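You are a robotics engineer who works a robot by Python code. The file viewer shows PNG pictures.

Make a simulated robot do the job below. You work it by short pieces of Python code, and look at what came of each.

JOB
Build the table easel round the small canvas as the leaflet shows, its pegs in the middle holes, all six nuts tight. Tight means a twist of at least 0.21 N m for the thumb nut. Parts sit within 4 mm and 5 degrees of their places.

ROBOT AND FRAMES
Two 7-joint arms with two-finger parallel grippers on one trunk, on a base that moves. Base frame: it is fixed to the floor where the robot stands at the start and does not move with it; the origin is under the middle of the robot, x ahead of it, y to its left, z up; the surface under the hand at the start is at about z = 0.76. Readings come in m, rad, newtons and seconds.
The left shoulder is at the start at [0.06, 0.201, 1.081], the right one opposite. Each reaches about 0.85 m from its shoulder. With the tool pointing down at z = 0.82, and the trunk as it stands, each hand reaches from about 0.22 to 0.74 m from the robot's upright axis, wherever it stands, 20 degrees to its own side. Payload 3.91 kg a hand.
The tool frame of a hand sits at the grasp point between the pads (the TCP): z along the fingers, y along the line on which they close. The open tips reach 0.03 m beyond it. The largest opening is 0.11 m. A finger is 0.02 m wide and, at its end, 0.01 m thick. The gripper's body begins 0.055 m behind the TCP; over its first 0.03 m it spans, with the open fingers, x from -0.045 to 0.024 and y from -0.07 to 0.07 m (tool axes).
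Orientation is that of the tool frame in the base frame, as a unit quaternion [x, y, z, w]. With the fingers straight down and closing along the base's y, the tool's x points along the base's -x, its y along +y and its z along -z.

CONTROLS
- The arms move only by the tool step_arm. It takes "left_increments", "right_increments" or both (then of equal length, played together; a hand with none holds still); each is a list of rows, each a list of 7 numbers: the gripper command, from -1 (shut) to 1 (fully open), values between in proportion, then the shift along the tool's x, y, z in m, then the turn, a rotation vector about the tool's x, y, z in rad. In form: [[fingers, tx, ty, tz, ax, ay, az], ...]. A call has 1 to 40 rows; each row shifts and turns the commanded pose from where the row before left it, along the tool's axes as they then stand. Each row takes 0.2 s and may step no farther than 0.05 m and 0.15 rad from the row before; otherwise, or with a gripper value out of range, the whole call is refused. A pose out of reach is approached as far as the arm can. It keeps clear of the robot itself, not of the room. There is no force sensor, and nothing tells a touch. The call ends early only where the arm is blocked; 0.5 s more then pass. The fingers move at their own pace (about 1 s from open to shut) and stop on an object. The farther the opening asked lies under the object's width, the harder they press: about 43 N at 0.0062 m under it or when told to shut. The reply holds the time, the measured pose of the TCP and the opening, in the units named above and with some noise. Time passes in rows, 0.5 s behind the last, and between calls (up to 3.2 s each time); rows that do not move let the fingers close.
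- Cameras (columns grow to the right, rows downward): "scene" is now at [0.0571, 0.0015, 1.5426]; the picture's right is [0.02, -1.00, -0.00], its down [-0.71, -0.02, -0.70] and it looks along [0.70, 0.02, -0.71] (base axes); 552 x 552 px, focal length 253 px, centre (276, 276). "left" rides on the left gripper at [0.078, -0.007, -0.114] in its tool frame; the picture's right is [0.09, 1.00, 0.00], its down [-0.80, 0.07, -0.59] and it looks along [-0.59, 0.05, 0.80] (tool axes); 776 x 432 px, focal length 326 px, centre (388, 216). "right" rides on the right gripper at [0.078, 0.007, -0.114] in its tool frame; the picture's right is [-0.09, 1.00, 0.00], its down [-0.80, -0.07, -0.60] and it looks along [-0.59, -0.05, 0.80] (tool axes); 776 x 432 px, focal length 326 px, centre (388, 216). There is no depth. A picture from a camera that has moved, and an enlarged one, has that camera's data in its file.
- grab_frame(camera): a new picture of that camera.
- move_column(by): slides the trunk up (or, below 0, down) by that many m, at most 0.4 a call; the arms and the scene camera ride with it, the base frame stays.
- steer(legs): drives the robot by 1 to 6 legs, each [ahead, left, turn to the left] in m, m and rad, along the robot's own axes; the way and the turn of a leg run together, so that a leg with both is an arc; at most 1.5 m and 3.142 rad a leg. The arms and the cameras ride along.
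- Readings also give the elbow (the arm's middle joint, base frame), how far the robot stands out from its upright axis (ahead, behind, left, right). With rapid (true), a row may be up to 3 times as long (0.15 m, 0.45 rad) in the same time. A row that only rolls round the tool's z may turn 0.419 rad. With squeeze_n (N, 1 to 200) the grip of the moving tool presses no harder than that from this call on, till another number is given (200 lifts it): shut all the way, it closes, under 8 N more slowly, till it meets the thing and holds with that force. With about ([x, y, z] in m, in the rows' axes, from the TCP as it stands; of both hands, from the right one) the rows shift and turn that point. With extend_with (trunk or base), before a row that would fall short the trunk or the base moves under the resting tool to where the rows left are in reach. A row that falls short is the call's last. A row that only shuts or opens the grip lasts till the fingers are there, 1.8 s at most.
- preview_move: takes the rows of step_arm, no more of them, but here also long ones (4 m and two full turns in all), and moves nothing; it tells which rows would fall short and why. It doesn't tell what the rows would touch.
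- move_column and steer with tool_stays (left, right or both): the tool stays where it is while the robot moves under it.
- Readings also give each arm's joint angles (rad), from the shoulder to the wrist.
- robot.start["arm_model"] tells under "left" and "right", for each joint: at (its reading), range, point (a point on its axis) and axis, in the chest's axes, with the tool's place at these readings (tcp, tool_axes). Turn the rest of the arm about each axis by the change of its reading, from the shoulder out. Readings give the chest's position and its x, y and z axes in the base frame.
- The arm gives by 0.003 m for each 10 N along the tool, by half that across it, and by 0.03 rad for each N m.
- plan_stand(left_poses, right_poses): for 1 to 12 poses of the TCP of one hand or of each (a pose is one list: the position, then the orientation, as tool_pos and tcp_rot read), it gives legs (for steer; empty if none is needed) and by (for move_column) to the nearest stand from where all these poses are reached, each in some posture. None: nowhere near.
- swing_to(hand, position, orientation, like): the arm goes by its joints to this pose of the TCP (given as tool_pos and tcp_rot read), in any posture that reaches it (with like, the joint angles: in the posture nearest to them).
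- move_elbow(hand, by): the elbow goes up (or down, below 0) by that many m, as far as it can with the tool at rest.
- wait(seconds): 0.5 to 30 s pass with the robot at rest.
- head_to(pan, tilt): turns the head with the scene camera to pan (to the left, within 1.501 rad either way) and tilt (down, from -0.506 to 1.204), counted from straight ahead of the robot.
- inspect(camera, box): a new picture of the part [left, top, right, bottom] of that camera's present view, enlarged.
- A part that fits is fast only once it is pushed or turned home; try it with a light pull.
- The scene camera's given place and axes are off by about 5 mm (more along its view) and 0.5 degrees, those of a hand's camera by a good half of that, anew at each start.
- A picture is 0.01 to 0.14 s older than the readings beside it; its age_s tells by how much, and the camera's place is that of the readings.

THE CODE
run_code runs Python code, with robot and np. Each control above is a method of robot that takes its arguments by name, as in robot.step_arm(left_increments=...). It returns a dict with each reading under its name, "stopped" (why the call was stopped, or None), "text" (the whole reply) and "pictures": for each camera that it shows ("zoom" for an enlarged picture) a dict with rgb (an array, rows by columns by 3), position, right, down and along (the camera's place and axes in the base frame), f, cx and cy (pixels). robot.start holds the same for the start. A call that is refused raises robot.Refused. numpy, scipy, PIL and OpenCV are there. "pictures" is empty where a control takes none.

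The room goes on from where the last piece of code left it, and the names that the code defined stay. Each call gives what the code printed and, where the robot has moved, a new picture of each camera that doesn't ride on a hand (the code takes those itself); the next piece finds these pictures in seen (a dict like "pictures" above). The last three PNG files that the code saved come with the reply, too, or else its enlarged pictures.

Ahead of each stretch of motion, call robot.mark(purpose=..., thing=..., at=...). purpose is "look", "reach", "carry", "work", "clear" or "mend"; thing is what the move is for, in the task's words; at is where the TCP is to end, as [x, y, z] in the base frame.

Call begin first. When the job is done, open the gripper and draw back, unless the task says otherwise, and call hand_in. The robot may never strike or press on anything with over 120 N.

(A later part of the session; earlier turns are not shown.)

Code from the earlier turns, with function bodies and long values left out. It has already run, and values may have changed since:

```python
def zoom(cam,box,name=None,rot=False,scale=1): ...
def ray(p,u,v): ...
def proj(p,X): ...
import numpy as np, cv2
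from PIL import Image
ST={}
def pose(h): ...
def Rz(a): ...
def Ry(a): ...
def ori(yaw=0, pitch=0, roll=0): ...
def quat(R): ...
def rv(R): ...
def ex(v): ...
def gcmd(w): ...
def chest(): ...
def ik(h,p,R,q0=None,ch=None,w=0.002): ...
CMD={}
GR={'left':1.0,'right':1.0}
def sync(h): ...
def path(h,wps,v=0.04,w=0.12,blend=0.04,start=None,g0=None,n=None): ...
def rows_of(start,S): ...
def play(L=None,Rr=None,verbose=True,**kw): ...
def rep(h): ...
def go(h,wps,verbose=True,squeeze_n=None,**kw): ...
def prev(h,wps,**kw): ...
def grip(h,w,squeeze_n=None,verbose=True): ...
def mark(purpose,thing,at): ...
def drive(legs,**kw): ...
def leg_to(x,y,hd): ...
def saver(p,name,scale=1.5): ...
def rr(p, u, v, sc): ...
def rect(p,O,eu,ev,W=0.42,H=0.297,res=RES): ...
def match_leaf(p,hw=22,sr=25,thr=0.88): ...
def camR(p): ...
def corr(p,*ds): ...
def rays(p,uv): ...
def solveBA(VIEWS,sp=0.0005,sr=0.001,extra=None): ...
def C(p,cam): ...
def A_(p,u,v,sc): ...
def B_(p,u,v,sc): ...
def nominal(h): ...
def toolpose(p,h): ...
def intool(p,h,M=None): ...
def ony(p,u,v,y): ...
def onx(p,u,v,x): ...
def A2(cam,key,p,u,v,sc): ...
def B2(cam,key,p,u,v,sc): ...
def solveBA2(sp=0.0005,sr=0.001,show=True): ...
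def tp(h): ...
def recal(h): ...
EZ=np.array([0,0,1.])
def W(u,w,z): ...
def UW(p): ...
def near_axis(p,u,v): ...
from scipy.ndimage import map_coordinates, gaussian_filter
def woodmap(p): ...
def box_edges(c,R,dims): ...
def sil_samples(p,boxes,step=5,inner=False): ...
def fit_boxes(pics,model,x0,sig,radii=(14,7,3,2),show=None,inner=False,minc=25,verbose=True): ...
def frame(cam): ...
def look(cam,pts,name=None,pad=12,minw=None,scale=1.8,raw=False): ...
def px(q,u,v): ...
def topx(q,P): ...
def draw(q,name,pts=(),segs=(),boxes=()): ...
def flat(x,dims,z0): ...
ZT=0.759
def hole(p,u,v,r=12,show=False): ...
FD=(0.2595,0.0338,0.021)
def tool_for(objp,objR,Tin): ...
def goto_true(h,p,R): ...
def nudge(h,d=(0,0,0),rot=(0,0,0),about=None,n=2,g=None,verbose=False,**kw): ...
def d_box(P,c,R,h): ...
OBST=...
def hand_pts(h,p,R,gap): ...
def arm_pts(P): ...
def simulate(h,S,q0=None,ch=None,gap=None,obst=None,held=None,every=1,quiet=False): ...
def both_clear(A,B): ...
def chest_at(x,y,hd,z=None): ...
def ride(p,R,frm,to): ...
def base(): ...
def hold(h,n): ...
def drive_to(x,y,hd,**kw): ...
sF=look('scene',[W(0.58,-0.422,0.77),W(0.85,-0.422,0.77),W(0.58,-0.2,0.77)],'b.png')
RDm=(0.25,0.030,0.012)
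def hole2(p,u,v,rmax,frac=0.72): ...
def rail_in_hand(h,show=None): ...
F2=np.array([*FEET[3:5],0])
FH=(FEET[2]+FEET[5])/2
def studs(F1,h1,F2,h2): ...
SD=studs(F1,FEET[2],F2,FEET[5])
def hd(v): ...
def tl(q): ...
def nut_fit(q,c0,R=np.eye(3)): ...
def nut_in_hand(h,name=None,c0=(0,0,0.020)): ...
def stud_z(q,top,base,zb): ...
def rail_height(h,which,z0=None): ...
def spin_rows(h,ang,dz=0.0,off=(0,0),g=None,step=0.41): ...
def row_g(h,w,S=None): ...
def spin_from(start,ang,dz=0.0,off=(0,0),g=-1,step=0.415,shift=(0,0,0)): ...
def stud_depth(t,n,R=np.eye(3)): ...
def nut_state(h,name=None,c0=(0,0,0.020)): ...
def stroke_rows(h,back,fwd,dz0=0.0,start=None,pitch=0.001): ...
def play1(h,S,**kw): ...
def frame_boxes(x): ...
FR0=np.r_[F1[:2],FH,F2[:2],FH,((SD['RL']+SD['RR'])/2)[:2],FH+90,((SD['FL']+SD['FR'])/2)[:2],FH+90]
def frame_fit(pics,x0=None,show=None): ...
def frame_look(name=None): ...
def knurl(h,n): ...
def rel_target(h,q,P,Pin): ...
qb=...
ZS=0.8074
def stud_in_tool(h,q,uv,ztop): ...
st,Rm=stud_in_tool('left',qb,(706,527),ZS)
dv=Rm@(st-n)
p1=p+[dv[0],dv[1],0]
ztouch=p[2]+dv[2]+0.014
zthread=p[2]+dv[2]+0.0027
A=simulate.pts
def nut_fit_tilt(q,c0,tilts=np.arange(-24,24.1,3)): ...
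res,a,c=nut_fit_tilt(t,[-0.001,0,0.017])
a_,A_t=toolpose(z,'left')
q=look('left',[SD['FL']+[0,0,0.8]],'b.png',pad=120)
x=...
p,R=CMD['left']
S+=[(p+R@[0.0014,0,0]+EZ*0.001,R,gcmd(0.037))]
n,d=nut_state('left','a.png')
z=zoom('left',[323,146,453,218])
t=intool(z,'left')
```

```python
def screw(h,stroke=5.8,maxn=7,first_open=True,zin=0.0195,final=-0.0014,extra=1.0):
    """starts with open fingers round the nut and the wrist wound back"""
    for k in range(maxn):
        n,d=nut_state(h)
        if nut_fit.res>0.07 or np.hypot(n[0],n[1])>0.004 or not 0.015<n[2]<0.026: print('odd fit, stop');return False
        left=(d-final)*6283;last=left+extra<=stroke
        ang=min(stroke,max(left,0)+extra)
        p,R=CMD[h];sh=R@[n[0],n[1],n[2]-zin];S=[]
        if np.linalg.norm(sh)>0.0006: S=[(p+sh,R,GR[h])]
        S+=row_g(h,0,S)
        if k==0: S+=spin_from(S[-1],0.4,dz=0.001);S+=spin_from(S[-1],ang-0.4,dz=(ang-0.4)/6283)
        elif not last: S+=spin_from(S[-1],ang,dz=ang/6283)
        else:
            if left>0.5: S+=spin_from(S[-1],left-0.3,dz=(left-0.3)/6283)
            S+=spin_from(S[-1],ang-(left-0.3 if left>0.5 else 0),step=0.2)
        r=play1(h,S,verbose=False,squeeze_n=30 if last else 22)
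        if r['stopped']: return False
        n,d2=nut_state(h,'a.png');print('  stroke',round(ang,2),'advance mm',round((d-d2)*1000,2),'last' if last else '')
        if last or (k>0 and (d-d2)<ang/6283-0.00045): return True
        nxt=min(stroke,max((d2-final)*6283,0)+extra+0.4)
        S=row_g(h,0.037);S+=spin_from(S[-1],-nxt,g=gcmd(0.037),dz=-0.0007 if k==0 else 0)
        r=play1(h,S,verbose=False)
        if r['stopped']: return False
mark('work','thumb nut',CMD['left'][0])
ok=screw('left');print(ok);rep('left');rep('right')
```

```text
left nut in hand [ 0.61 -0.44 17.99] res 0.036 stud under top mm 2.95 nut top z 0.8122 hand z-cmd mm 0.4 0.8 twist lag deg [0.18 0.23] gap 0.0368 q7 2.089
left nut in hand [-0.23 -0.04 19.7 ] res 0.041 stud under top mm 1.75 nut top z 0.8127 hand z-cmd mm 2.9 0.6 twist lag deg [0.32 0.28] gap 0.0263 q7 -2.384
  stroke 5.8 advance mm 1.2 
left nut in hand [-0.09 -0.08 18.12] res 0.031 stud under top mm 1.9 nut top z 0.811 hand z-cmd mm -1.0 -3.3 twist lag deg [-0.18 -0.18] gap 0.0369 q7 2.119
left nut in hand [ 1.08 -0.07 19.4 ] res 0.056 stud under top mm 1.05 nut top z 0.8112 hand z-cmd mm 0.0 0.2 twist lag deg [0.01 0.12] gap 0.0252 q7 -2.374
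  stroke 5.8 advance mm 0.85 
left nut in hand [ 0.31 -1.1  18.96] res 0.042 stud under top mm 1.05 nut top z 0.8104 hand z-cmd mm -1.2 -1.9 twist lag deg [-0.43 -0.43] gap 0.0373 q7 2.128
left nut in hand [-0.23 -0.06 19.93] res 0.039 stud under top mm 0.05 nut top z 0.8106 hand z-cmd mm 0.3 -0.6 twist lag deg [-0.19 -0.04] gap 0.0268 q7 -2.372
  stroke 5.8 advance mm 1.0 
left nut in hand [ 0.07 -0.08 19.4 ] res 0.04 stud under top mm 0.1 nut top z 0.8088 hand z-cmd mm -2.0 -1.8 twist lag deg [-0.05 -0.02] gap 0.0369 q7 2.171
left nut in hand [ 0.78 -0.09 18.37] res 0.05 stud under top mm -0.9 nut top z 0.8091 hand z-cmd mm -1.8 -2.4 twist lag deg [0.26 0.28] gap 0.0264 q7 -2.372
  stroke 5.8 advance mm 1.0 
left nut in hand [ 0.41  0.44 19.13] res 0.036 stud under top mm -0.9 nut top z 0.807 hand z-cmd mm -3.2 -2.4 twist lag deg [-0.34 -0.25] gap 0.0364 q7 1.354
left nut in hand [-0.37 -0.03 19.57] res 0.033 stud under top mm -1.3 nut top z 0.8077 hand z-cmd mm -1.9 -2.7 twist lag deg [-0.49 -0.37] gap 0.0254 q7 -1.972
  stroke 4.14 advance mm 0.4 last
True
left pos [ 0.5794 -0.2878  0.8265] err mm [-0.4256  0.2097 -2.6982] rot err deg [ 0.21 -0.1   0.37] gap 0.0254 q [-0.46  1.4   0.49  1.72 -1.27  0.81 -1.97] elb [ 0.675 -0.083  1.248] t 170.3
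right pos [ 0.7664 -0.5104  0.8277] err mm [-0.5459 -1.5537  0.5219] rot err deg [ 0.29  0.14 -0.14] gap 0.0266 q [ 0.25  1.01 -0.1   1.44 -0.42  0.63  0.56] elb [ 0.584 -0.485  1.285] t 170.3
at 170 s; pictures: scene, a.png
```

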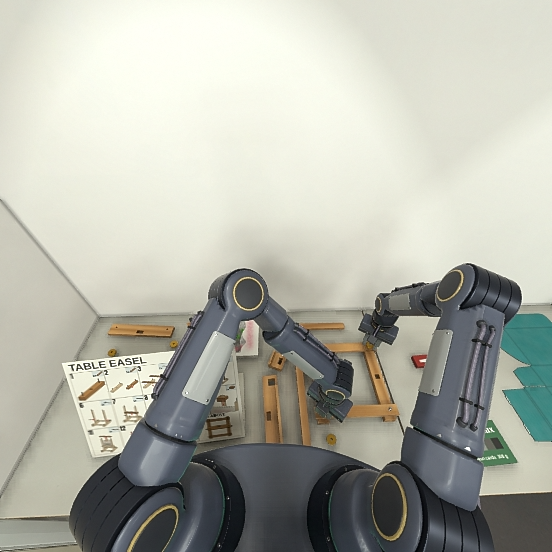

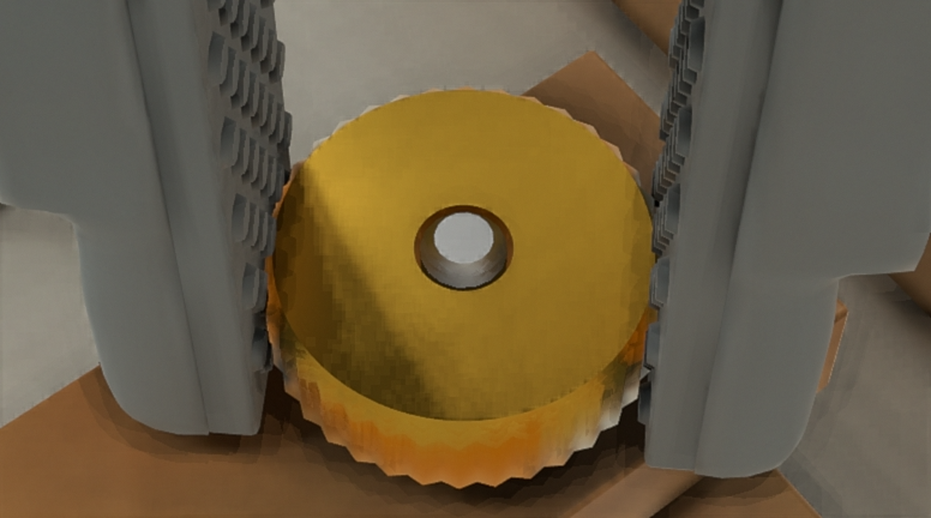

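```python
def knurl(h,N=None):
    z=zoom(h,[323,150,453,222]);t=intool(z,h);n=nut_fit(t,(0,0,0.0195));a=np.asarray(t['rgb']).astype(np.float32)
    an=np.radians(np.linspace(-40,40,321));best=None;win=np.hanning(len(an))
    for dz in np.arange(0.0075,0.0105,0.0002):
        P=n+np.c_[0.0137*np.cos(an),0.0137*np.sin(an),0*an+dz];uv=proj(t,P)
        pr=map_coordinates(a.mean(2),[uv[:,1]-.5,uv[:,0]-.5],order=1,mode='nearest');pr=(pr-gaussian_filter(pr,25))*win
        for k in ([N] if N else range(24,50)):
            c=np.sum(pr*np.exp(-1j*k*an))
            if best is None or abs(c)>best[0]: best=(abs(c),k,dz,np.degrees(-np.angle(c))/k)
    return best
print(knurl('left'),knurl('right'))
b0=knurl('left');N=b0[1];tw=2.5*2*np.pi/N
r=play1('left',spin_from((*CMD['left'],-1),tw,step=0.15),verbose=False)
b1=knurl('left',N);print(np.degrees(tw),360/N,b0,b1);n,d=nut_state('left','a.png')
```

```text
(np.float64(4331.935989188997), 36, np.float64(0.0081), np.float64(-3.648513488129673)) (np.float64(5554.002646469136), 36, np.float64(0.0081), np.float64(3.9733202348421313))
25.0 10.0 (np.float64(4484.0081825270945), 36, np.float64(0.0081), np.float64(-3.651978372098673)) (np.float64(4223.5909946970705), 36, np.float64(0.007899999999999999), np.float64(-3.702622660281042))
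left nut in hand [-0.05 -0.07 19.04] res 0.041 stud under top mm -1.4 nut top z 0.8072 hand z-cmd mm -2.9 -2.7 twist lag deg [-0.83 -0.82] gap 0.0254 q7 -2.388
at 171 s; pictures: scene, a.png
```

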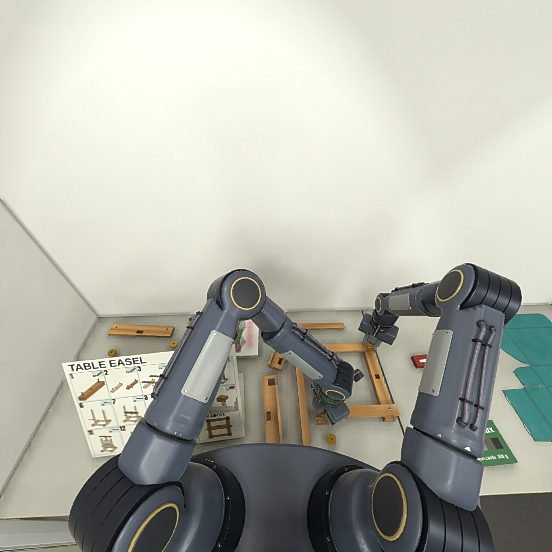

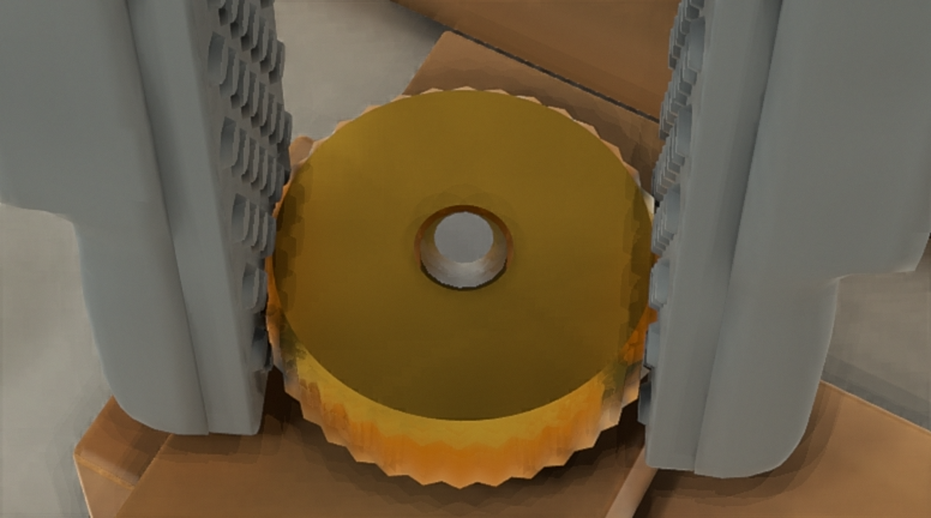

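```python
mark('work','thumb nut',CMD['right'][0])
b0=knurl('right',36);n,d=nut_state('right')
r=play1('right',spin_from((*CMD['right'],-1),np.radians(15),step=0.09),verbose=False)
b1=knurl('right',36);print(b0,b1);n,d=nut_state('right','a.png');print(knurl('left',36));rep('left')
```

```text
right nut in hand [ 0.08  0.01 19.65] res 0.023 stud under top mm -1.4 nut top z 0.8065 hand z-cmd mm -1.0 0.5 twist lag deg [0.2  0.14] gap 0.0266 q7 0.564
(np.float64(5237.329863425817), 36, np.float64(0.0081), np.float64(3.957385184104917)) (np.float64(5418.916342156404), 36, np.float64(0.0081), np.float64(0.7152406263808433))
right nut in hand [ 0.33 -0.01 19.63] res 0.023 stud under top mm -1.4 nut top z 0.8059 hand z-cmd mm -1.7 0.5 twist lag deg [-0.32 -0.38] gap 0.0252 q7 0.768
(np.float64(4349.888481794184), 36, np.float64(0.007899999999999999), np.float64(-3.8791382054965786))
left pos [ 0.5793 -0.2875  0.8265] err mm [-0.5256  0.5097 -2.6982] rot err deg [ 0.25 -0.05  0.34] gap 0.0254 q [-0.44  1.41  0.52  1.72 -1.31  0.85 -2.4 ] elb [ 0.681 -0.076  1.241] t 172.4
at 172 s; pictures: scene, a.png
```

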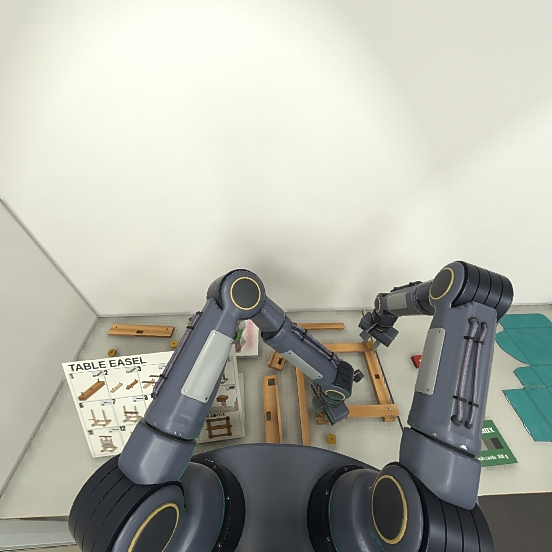

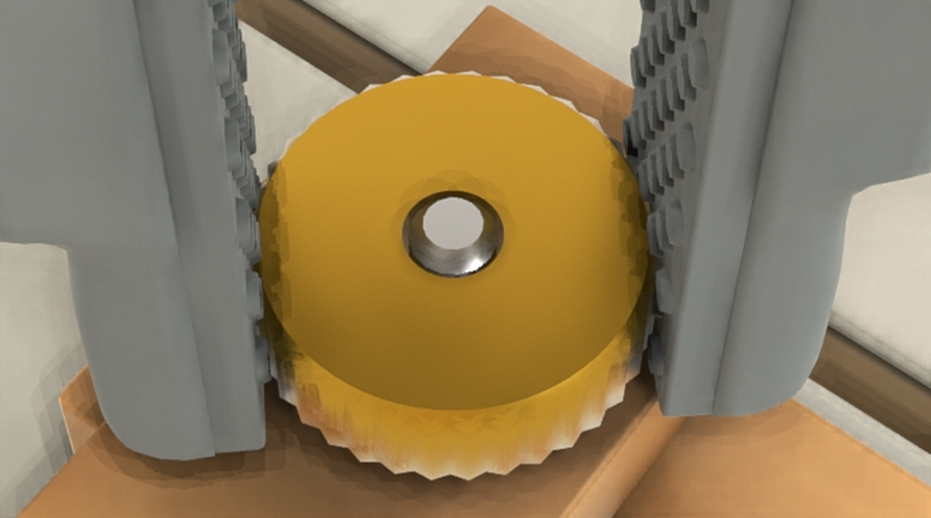

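```python
mark('work','thumb nut',CMD['left'][0])
b0=knurl('left',36);n,d=nut_state('left')
r=play1('left',spin_from((*CMD['left'],-1),np.radians(15),step=0.09),verbose=False)
b1=knurl('left',36);print(b0,b1);n,d=nut_state('left');rep('left')
# plan the trip for the two nuts behind the leaflet
NA=np.array([0.8885,0.4085,0.773]);NB=np.array([0.8895,0.1925,0.773])
B0=base()
for FETCH in [(0.36,0.13,0),(0.36,0.10,0),(0.37,0.12,5)]:
    print(FETCH);ch=chest_at(*FETCH)
    hl=ride((0.86,0.41,1.09),ori(-10),FETCH,B0);hr=ride((0.86,0.16,1.09),ori(25),FETCH,B0);print(hl[0],hr[0])
    SL=path('left',[(CMD['left'][0]+[0,0,0.10],),((0.66,-0.16,1.09),ori(-100)),(hl[0],hl[1],gcmd(0.044))],g0=gcmd(0.04),w=0.145)
    SR=hold('right',4)+path('right',[(CMD['right'][0]+[0,0,0.10],),(hr[0],hr[1],gcmd(0.044))],g0=gcmd(0.04))
    ql=simulate('left',SL);A=simulate.pts;qr=simulate('right',SR);print(both_clear(A,simulate.pts))
    s=path('left',[(NA+[0,0,0.02],ori(-10))],start=((0.86,0.41,1.09),ori(-10)),g0=gcmd(0.04));simulate('left',s,ql,ch);A=simulate.pts
    s=path('right',[(NB+[0,0,0.02],ori(25))],start=((0.86,0.16,1.09),ori(25)),g0=gcmd(0.04));simulate('right',s,qr,ch);print(both_clear(A,simulate.pts))
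print(hd(-CMD['left'][1][:,0]),hd(-CMD['right'][1][:,0]))
```

```text
left nut in hand [ 0.17 -0.09 18.68] res 0.055 stud under top mm -1.4 nut top z 0.8089 hand z-cmd mm -1.6 -2.7 twist lag deg [-0.47 -0.34] gap 0.0254 q7 -2.395
(np.float64(4121.114477030896), 36, np.float64(0.007899999999999999), np.float64(-3.8360251458707486)) (np.float64(4510.671115747336), 36, np.float64(0.007699999999999999), np.float64(-4.5759834828648005))
left nut in hand [ 0.58 -0.14 18.04] res 0.061 stud under top mm -1.4 nut top z 0.8095 hand z-cmd mm -1.6 -3.1 twist lag deg [-0.8  -0.86] gap 0.0255 q7 -2.637
left pos [ 0.5789 -0.2872  0.8261] err mm [-0.9256  0.8097 -3.0982] rot err deg [ 0.24 -0.24  0.86] gap 0.0255 q [-0.41  1.42  0.55  1.72 -1.34  0.87 -2.64] elb [ 0.69  -0.073  1.234] t 173.5
(0.36, 0.13, 0)
[0.8482 0.0886 1.09  ] [ 0.8042 -0.1575  1.09  ]
left n 35 ik err 0.0 q end [-0.01  0.47 -0.08  1.53 -0.34  1.14 -0.1 ] min margin [1.84 0.66 1.86 0.76 1.55 0.87 0.29] elb [0.574 0.159 1.425] | near: {'hand-leaflet': (39, 27)}
right n 19 ik err 0.0 q end [-0.43  0.83  0.21  1.3  -0.47  1.26  0.36] min margin [1.82 1.04 2.35 1.06 2.39 0.75 2.23] elb [ 0.562 -0.33   1.39 ] | near: {'hand-table': (38, 0)}
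(-9, 24)
left n 10 ik err 0.0 q end [ 0.16  1.13 -0.14  1.4  -0.4   0.58 -0.06] min margin [2.09 0.93 2.42 1.09 2.46 0.88 2.91] elb [0.72  0.428 1.26 ] | near: {'hand-table': (4, 9)}
right n 10 ik err 0.0 q end [-0.35  1.48  0.1   1.07 -0.59  0.82  0.39] min margin [1.83 0.58 2.36 1.04 2.27 0.76 2.6 ] elb [0.735 0.025 1.211] | near: {'hand-table': (4, 9)}
(101, 9)
(0.36, 0.1, 0)
[0.8535 0.1181 1.09  ] [ 0.8095 -0.128   1.09  ]
left n 35 ik err 0.0 q end [ 0.05  0.46 -0.1   1.5  -0.33  1.15 -0.17] min margin [1.84 0.66 1.86 0.76 1.55 0.86 0.29] elb [0.573 0.168 1.423] | near: {'hand-leaflet': (38, 27)}
right n 19 ik err 0.0 q end [-0.49  0.89  0.21  1.23 -0.47  1.29  0.39] min margin [1.77 1.04 2.35 1.06 2.4  0.72 2.23] elb [ 0.571 -0.31   1.382] | near: {'hand-table': (38, 0)}
(-20, 22)
left n 10 ik err 0.0 q end [ 0.22  1.12 -0.14  1.37 -0.38  0.59 -0.14] min margin [2.03 0.94 2.42 1.11 2.48 0.88 2.83] elb [0.715 0.415 1.257] | near: {'hand-table': (4, 9)}
right n 10 ik err 0.0 q end [-0.39  1.53  0.11  0.98 -0.58  0.87  0.4 ] min margin [1.78 0.53 2.36 0.95 2.28 0.73 2.58] elb [0.73  0.016 1.2  ] | near: {'hand-table': (4, 9)}
(101, 9)
(0.37, 0.12, 5)
[0.8554 0.0529 1.09  ] [ 0.7901 -0.1884  1.09  ]
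left n 34 ik err 0.0 q end [-0.06  0.52 -0.05  1.49 -0.35  1.16 -0.1 ] min margin [1.84 0.66 1.86 0.76 1.55 0.85 0.29] elb [0.586 0.147 1.421] | near: {'hand-leaflet': (43, 27)}
right n 18 ik err 0.0 q end [-0.39  0.76  0.19  1.41 -0.46  1.22  0.41] min margin [1.86 1.04 2.37 1.04 2.4  0.79 2.23] elb [ 0.545 -0.349  1.402] | near: {'hand-table': (38, 0)}
(-11, 21)
left n 10 ik err 0.0 q end [ 0.1   1.17 -0.12  1.36 -0.42  0.61 -0.06] min margin [2.15 0.89 2.45 1.12 2.44 0.87 2.9 ] elb [0.712 0.429 1.254] | near: {'hand-table': (4, 9)}
right n 10 ik err 0.0 q end [-0.3   1.41  0.06  1.19 -0.6   0.75  0.45] min margin [1.87 0.65 2.38 1.16 2.26 0.8  2.54] elb [0.756 0.027 1.227] | near: {'hand-table': (4, 9)}
(101, 9)
90.60279062935552 -54.994384198404546
at 173 s; pictures: scene, 362_zoom.png, 364_zoom.png, 365_zoom.png
```

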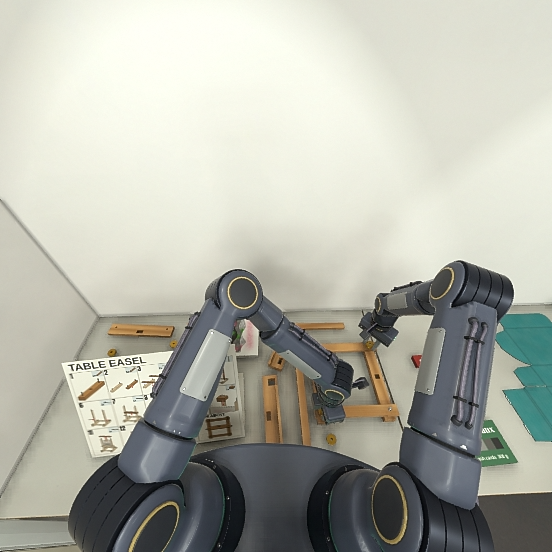

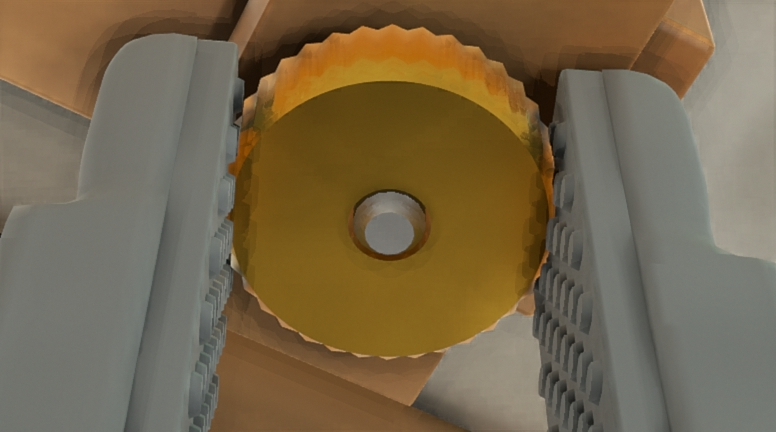

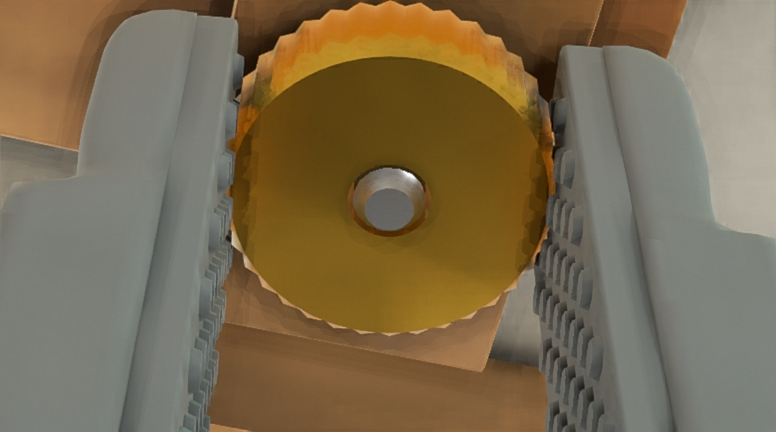

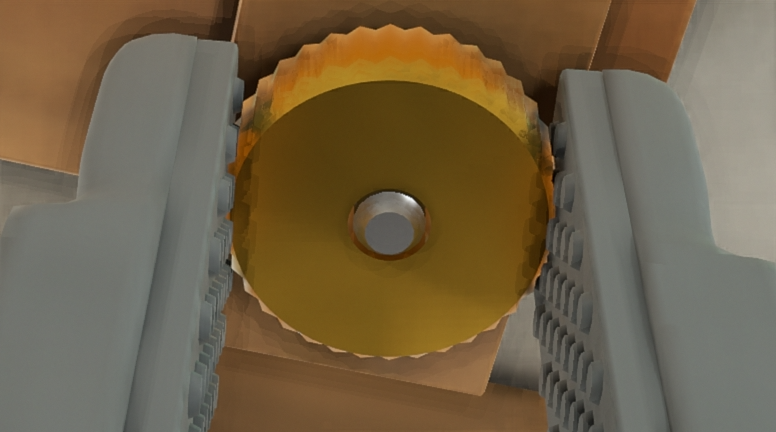

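```python
FETCH=(0.36,0.13,0);B0=base();ch=chest_at(*FETCH)
hl=ride((0.86,0.41,1.09),ori(-10),FETCH,B0);hr=ride((0.82,0.06,1.09),ori(25),FETCH,B0)
mark('clear','thumb nuts',CMD['left'][0]+EZ*0.1)
r=play(row_g('left',0.044),row_g('right',0.044),verbose=False)
mark('reach','two thumb nuts behind the leaflet',hl[0])
def mk(w):
    SL=path('left',[(CMD['left'][0]+[0,0,0.05],),((0.60,-0.24,1.0),ori(-170)),((0.66,-0.14,1.09),ori(-110)),(hl[0],hl[1])],w=w)
    SR=hold('right',5)+path('right',[(CMD['right'][0]+[0,0,0.10],),(hr[0],hr[1])],v=0.03)
    return SL,SR
SL,SR=mk(0.28)
simulate('left',SL);A=simulate.pts;simulate('right',SR);bc=both_clear(A,simulate.pts);print(bc)
if bc[0]>20:
    try: r=play(SL,SR)
    except robot.Refused as e:
        print('refused',e);SL,SR=mk(0.145);r=play(SL,SR)
    x=frame_fit([frame_look()],show='b.png')
```

```text
left n 21 ik err 0.0 q end [ 0.    0.47 -0.07  1.53 -0.35  1.14 -0.09] min margin [1.8  0.66 1.94 0.73 1.55 0.86 0.33] elb [0.574 0.161 1.424] | near: {'hand-leaflet': (39, 14)}
right n 21 ik err 0.0 q end [-0.27  0.58  0.21  1.64 -0.47  1.15  0.27] min margin [1.98 1.04 2.36 0.96 2.39 0.86 2.23] elb [ 0.501 -0.391  1.424] | near: {'hand-table': (38, 0)}
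(74, 4)
refused row 3 steps farther than a row can; nothing moved
left pos [0.8476 0.0901 1.0876] err mm [-0.5898  1.5132 -2.4   ] rot err deg [-0.21  0.15 -0.14] gap 0.0445 q [ 0.01  0.47 -0.06  1.54 -0.35  1.14 -0.09] elb [0.572 0.164 1.425] t 182.2
right pos [ 0.7468 -0.2495  1.0889] err mm [-0.3877 -0.5981 -1.1   ] rot err deg [-0.26  0.2  -0.04] gap 0.0446 q [-0.28  0.58  0.21  1.64 -0.48  1.14  0.27] elb [ 0.496 -0.388  1.425] t 182.2
fit n [706] med px [0.28]
right foot [ 0.7131 -0.4199] -6.54
left foot [ 0.7124 -0.221 ] -6.84
rear rail [ 0.8178 -0.3208] 83.92
front rail [ 0.6075 -0.3205] 83.49
at 182 s; pictures: scene, b.png
```

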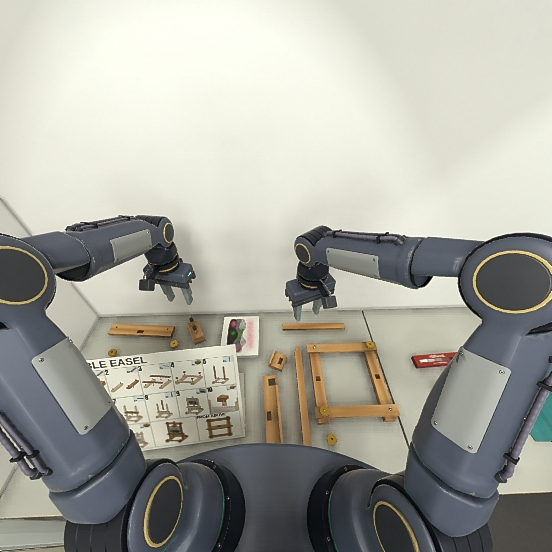

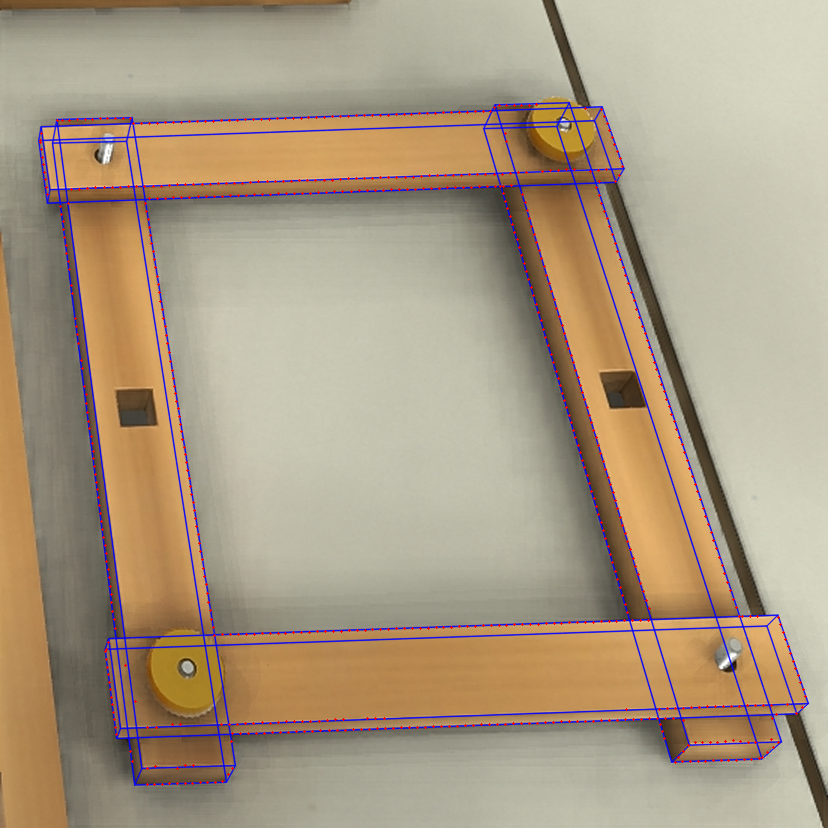

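```python
FRx=x
def frame_pts(x):
    f1=np.r_[x[:2],0];f2=np.r_[x[3:5],0];d=studs(f1,x[2],f2,x[5]);d['MR']=f1;d['ML']=f2;return d
SD=frame_pts(FRx);print({k:UW(v)[:2] for k,v in SD.items()})
ims=[];QQ={}
for k in('RL','RR','FL','FR','ML','MR'):
    QQ[k]=look('scene',[SD[k]+[0,0,0.79]],'t.png',minw=40,scale=1.0);ims.append(np.array(Image.open('t.png'))[126:426,126:426]);print(k,QQ[k]['f'])
Image.fromarray(np.vstack([np.hstack(ims[0:6:2]),np.hstack(ims[1:6:2])])).resize((1500,1000),Image.LANCZOS).save('a.png')
def mort_fit(q,c0,yaw,z=0.78,hw=(0.0075,0.0075)):
    """centre of a rectangular opening in a level face, by its four edges"""
    lum=gaussian_filter(np.asarray(q['rgb']).astype(np.float32)[...,0],0.7);c=np.r_[c0[:2],z];R=Rz(yaw);hw=np.array(hw,float)
    for w in(0.003,0.0012):
        e=[]
        for ax in(0,1):
            for sg in(-1,1):
                s=np.linspace(-w,w,61);prs=[]
                for tt in np.linspace(-0.6,0.6,9):
                    P=c+np.outer(sg*(hw[ax]+s),R[:,ax])+tt*hw[1-ax]*R[:,1-ax];uv=proj(q,P);prs.append(map_coordinates(lum,[uv[:,1]-.5,uv[:,0]-.5],order=1))
                g=np.gradient(np.mean(prs,0));j=int(np.argmax(g));lo,hi=max(j-4,0),j+5;ww=np.clip(g[lo:hi]-0.5*g[j],0,None);e.append(hw[ax]+(ww@s[lo:hi])/ww.sum())
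        c=c+R[:,0]*(e[1]-e[0])/2+R[:,1]*(e[3]-e[2])/2;hw=np.array([e[0]+e[1],e[2]+e[3]])/2
    return c,hw*2
mL,sL=mort_fit(QQ['ML'],SD['ML'],-6.6);mR,sR=mort_fit(QQ['MR'],SD['MR'],-6.6);print(UW(mL),UW(mR),sL,sR,np.linalg.norm(mL-mR))
a,_=mort_fit(sF,SD['ML'],-6.2);b,_=mort_fit(sF,SD['MR']+[0,-.0015,0],-6.2);print('as laid',np.linalg.norm(a-b))
```

```text
{'RR': array([ 0.8181, -0.4201]), 'FR': array([ 0.6081, -0.4196]), 'RL': array([ 0.8174, -0.2218]), 'FL': array([ 0.6074, -0.2202]), 'MR': array([ 0.7131, -0.4199]), 'ML': array([ 0.7124, -0.221 ])}
RL 3485.7
RR 3485.7
FL 3485.7
FR 3485.7
ML 3485.7
MR 3485.7
[ 0.7123 -0.221   0.78  ] [ 0.7128 -0.4197  0.78  ] [0.015 0.015] [0.015 0.015] 0.19874810319524747
as laid 0.2007396948338628
at 182 s; pictures: t.png, a.png
```

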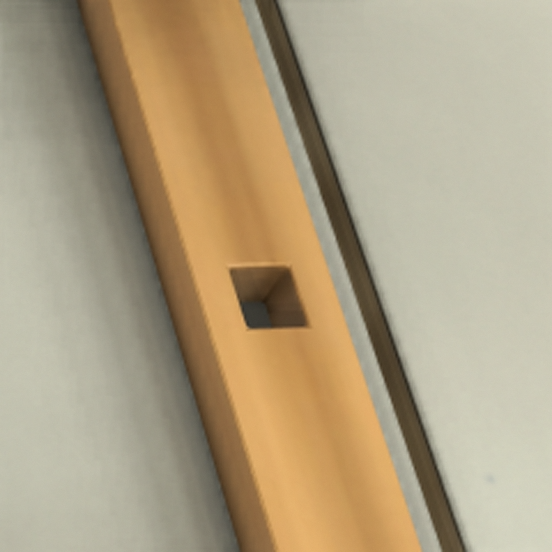

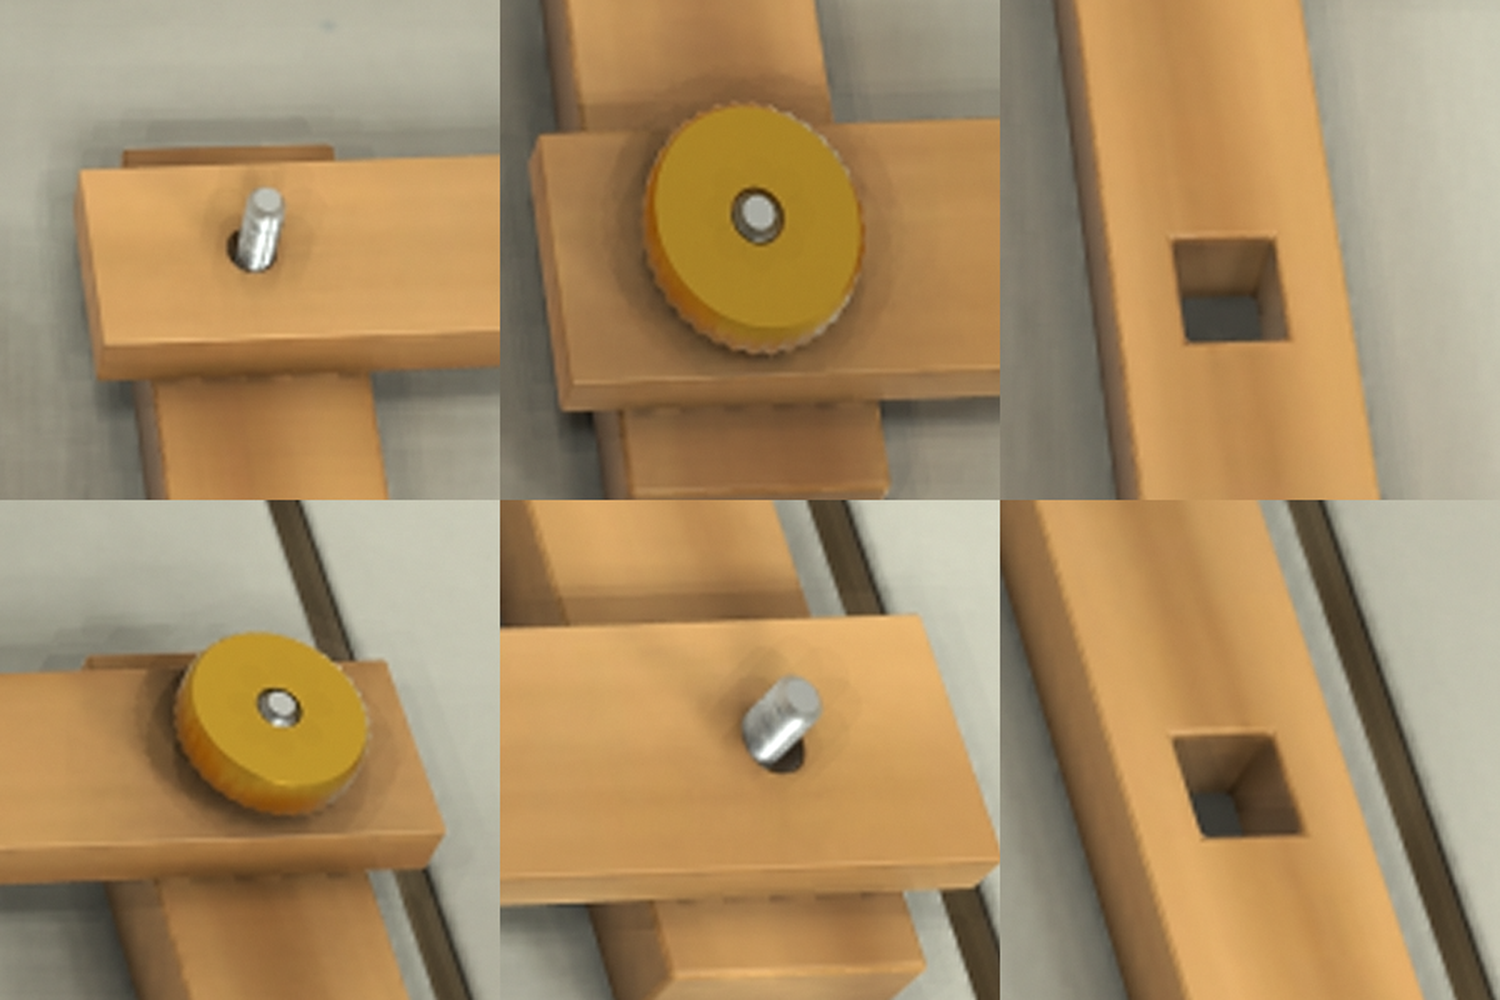

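```python
mark('reach','two thumb nuts behind the leaflet',NA+[0,0,0.075])
r=drive_to(*FETCH);print(CMD['left'][0],CMD['right'][0])
OBST['pegs']=(np.array([0.9255,0.113,0.80]),Rz(20),np.array([0.04,0.02,0.041]))
SL=path('left',[(NA+[-0.003,0,0.075],ori(-10))],v=0.03)
SR=path('right',[((0.875,0.185,1.02),ori(15)),(NB+[-0.003,0,0.095],ori(15))],v=0.03)
simulate('left',SL);A=simulate.pts;b1=min(v[0] for k,v in simulate.best.items() if k[1]!='table');simulate('right',SR);b2=min(v[0] for k,v in simulate.best.items() if k[1]!='table');bc=both_clear(A,simulate.pts);print(bc)
if min(b1,b2)>0.012 and bc[0]>20:
    r=play(SL,SR)
    qa=look('left',[NA],'a.png',pad=30);na=nut_fit(qa,NA);print(na,nut_fit.res)
    qb=look('right',[NB],'b.png',pad=30);nb=nut_fit(qb,NB);print(nb,nut_fit.res)
    pa=rel_target('left',qa,na,(0,0,0.0195));pb=rel_target('right',qb,nb,(0,0,0.0195))
    SL=path('left',[(pa,None,gcmd(0.038))],v=0.02);SR=path('right',[(pb,None,gcmd(0.038))],v=0.02)
    simulate('left',SL);simulate('right',SR)
```

```text
base [0.3593, 0.1267, -0.0] None [0.543, 0.287, 0.368, 0.32]
[0.8586 0.409  1.0871] [0.8195 0.0582 1.0878]
left n 11 ik err 0.0 q end [ 0.14  0.98 -0.12  1.49 -0.42  0.64 -0.05] min margin [2.11 1.08 2.45 1.07 2.45 0.89 2.92] elb [0.701 0.432 1.303] | near: {}
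right n 13 ik err 0.0 q end [-0.4   1.3   0.09  1.19 -0.54  0.88  0.57] min margin [1.81 0.76 2.36 1.03 2.33 0.87 2.44] elb [0.723 0.015 1.271] | near: {'hand-pegs': (38, 12)}
(101, 12)
left pos [0.8844 0.4082 0.8484] err mm [-1.1 -0.3  0.4] rot err deg [ 0.09 -0.24  0.02] gap 0.0445 q [ 0.14  0.97 -0.13  1.51 -0.41  0.62 -0.06] elb [0.698 0.43  1.308] t 187.3
right pos [0.8876 0.193  0.8686] err mm [1.1 0.5 0.6] rot err deg [-0.1  -0.13  0.06] gap 0.0446 q [-0.42  1.29  0.08  1.2  -0.52  0.88  0.56] elb [0.72  0.016 1.276] t 187.3
[0.8886 0.4097 0.7728] 0.030068484312393423
[0.8896 0.1928 0.7727] 0.019858895619774726
left n 5 ik err 0.0 q end [ 0.17  1.12 -0.14  1.43 -0.42  0.56 -0.05] min margin [2.08 0.94 2.43 1.16 2.44 1.38 2.95] elb [0.723 0.429 1.262] | near: {'hand-table': (4, 4)}
right n 6 ik err 0.0 q end [-0.38  1.47  0.05  1.1  -0.54  0.79  0.55] min margin [1.84 0.59 2.49 1.06 2.32 1.14 2.44] elb [0.737 0.032 1.217] | near: {'hand-table': (3, 5), 'hand-pegs': (16, 5)}
at 187 s; pictures: scene, a.png, b.png
```

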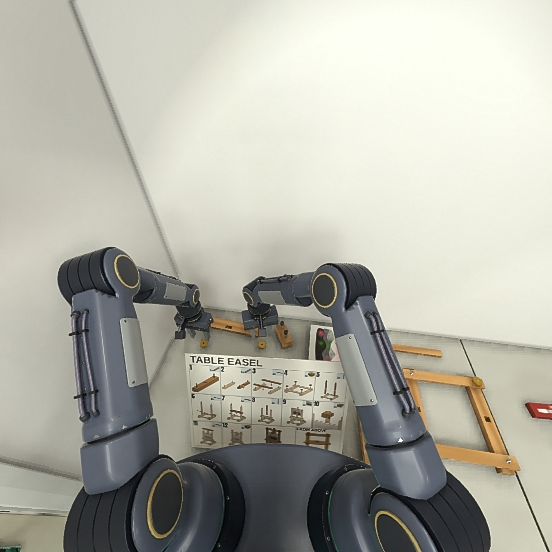

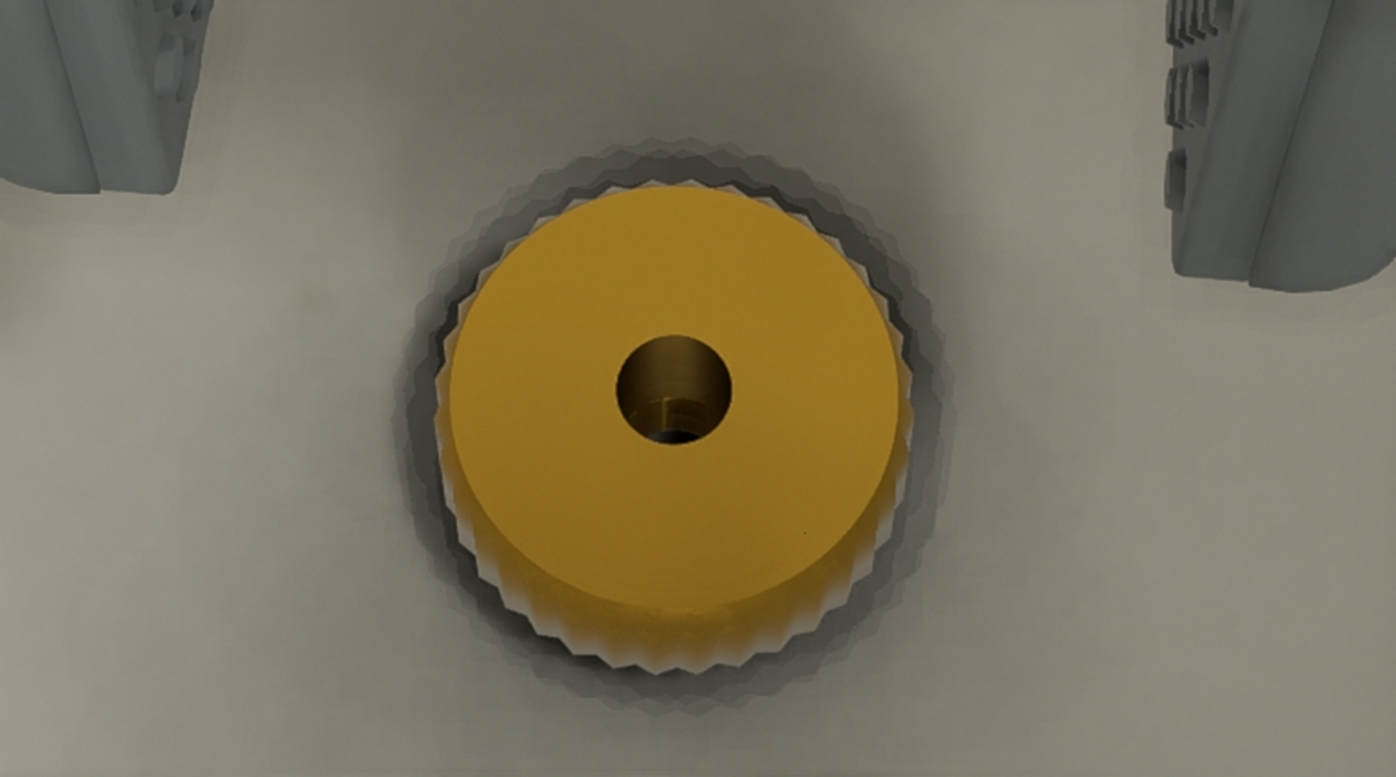

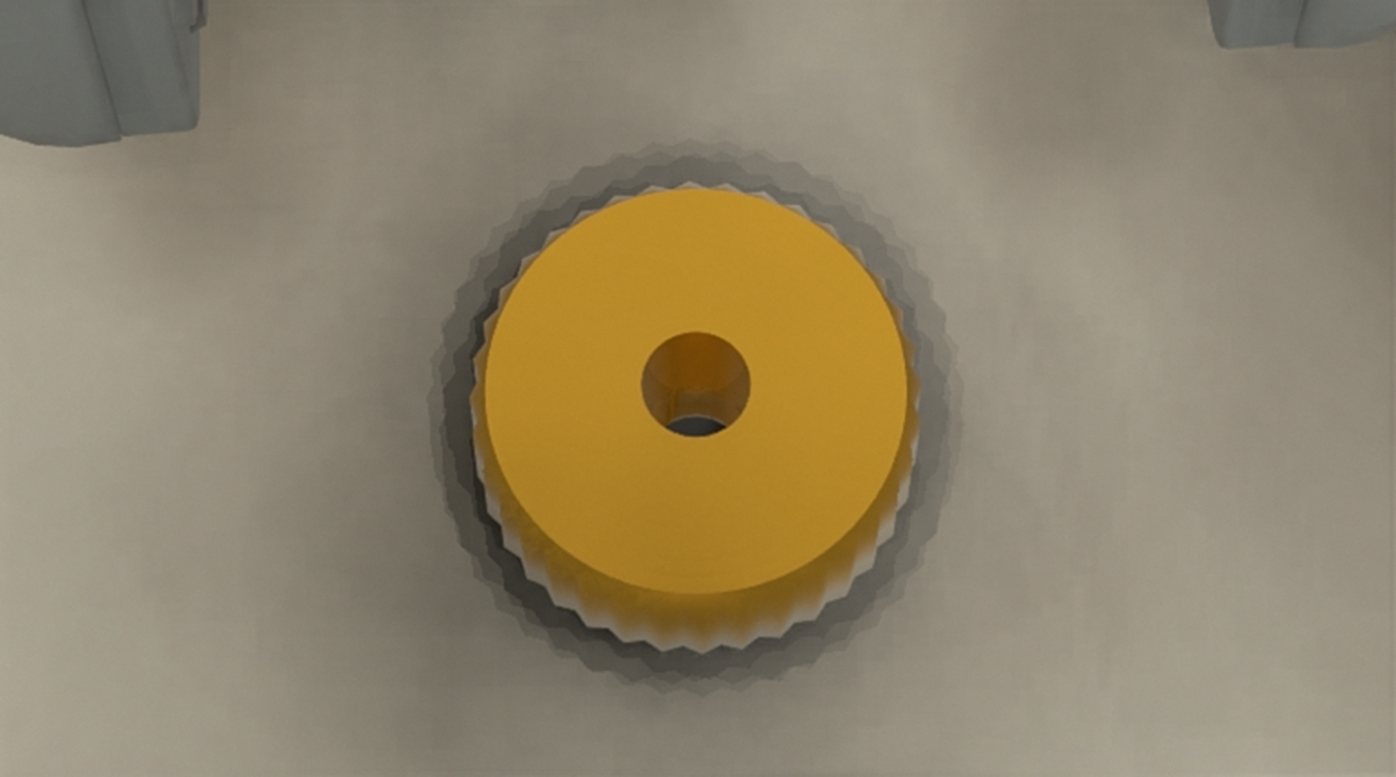

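```python
qbar=look('left',[[0.957,0.226,.771],[0.995,0.422,.771]]);
qpeg2=look('right',[[0.9442,0.1199,0.84],[0.9068,0.1064,0.84],[0.9068,0.1064,0.78]],'c.png',pad=20)
r=play(SL,SR,verbose=False)
def centre_and_close(hs,zin=0.0195,sq=22):
    S={}
    for h in hs:
        n=nut_in_hand(h);print(h,n*1000,nut_fit.res);p,R=CMD[h];sh=R@[n[0],n[1],n[2]-zin]
        assert np.linalg.norm(sh)<0.005
        S[h]=(p+sh,R,np.linalg.norm(sh))
    mv=max(s[2] for s in S.values())>0.0007
    P={h:([(S[h][0],S[h][1],GR[h])]*2+[(S[h][0],S[h][1],-1.0)] if mv else row_g(h,0)) for h in hs}
    return play(P.get('left'),P.get('right'),squeeze_n=sq,verbose=False)
r=centre_and_close(['left','right'])
for h in('left','right'): print(h,nut_in_hand(h)*1000,ST[h+'_finger_gap'])
WORK=(0.31,-0.10,-10);B0=base();ch=chest_at(*WORK)
mark('carry','two thumb nuts',[0.86,0.40,1.09])
SL=path('left',[(CMD['left'][0]+EZ*0.1,),((0.85,0.36,1.085),ori(30))],v=0.035)
SR=path('right',[(CMD['right'][0]+EZ*0.12,),((0.83,0.13,1.07),ori(50)),((0.76,0.02,1.085),ori(75))],v=0.035)
ql=simulate('left',SL);A=simulate.pts;qr=simulate('right',SR);print(both_clear(A,simulate.pts))
el=ride(*SL[-1][:2],B0,WORK);er=ride(*SR[-1][:2],B0,WORK);print(el[0],er[0])
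s=path('left',[((0.80,-0.20,1.07),ori(70)),(SD['RL']+[0,0,0.875],ori(100))],start=el,g0=-1);ql2=simulate('left',s,ql,ch);A=simulate.pts
s2=path('right',[(SD['FR']+[0,0,0.875],ori(135))],start=er,g0=-1);qr2=simulate('right',s2,qr,ch);print(both_clear(A,simulate.pts))
s=spin_from((SD['RL']+[0,0,0.83],ori(100)),5.8);simulate('left',s,ql2,ch);A=simulate.pts
s=spin_from((SD['FR']+[0,0,0.83],ori(135)),5.8);simulate('right',s,qr2,ch);print(both_clear(A,simulate.pts))
```

```text
left [ 0.0513 -0.3787 18.4511] 0.02673884540663326
right [ 0.3754 -0.3697 19.969 ] 0.019716020250012522
left [ 0.4734 -0.0106 19.3   ] 0.0254
right [ 0.73    0.0324 18.7446] 0.0268
left n 11 ik err 0.0 q end [-0.23  0.48 -0.25  1.6  -0.27  1.09  0.66] min margin [2.02 0.97 2.32 1.04 2.45 0.92 2.34] elb [0.576 0.397 1.434] | near: {'hand-table': (14, 0)}
right n 15 ik err 0.0 q end [-0.06  0.42  0.41  1.9  -0.54  1.09 -0.54] min margin [1.84 0.61 2.16 0.76 2.3  0.86 2.44] elb [ 0.561 -0.172  1.434] | near: {'hand-table': (12, 0), 'hand-pegs': (22, 0)}
(100, 3)
[0.8335 0.0458 1.085 ] [ 0.6865 -0.2737  1.085 ]
left n 15 ik err 0.0 q end [-0.77  1.41 -0.4   1.07  0.15  0.91  2.47] min margin [1.48 0.65 2.17 1.04 2.6  0.89 0.53] elb [ 0.604 -0.149  1.273] | near: {}
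right n 13 ik err 0.0 q end [ 0.69  0.59  0.19  2.21 -1.22  0.43 -1.93] min margin [1.56 1.47 2.16 0.42 1.64 0.93 1.08] elb [ 0.439 -0.539  1.364] | near: {}
(145, 6)
left n 14 ik err 0.0 q end [-0.27  1.54  0.55  1.03 -1.07  1.08 -2.77] min margin [1.55 0.52 2.01 1.   1.8  0.93 0.23] elb [ 0.709 -0.048  1.183] | near: {'hand-table': (41, 0)}
right n 14 ik err 0.0001 q end [ 0.15  0.82 -0.5   2.17  0.66  0.07  2.13] min margin [1.63 1.24 2.07 0.49 1.4  1.68 0.87] elb [ 0.552 -0.463  1.346] | near: {'hand-table': (41, 0)}
(129, 11)
at 191 s; pictures: scene, c.png
```

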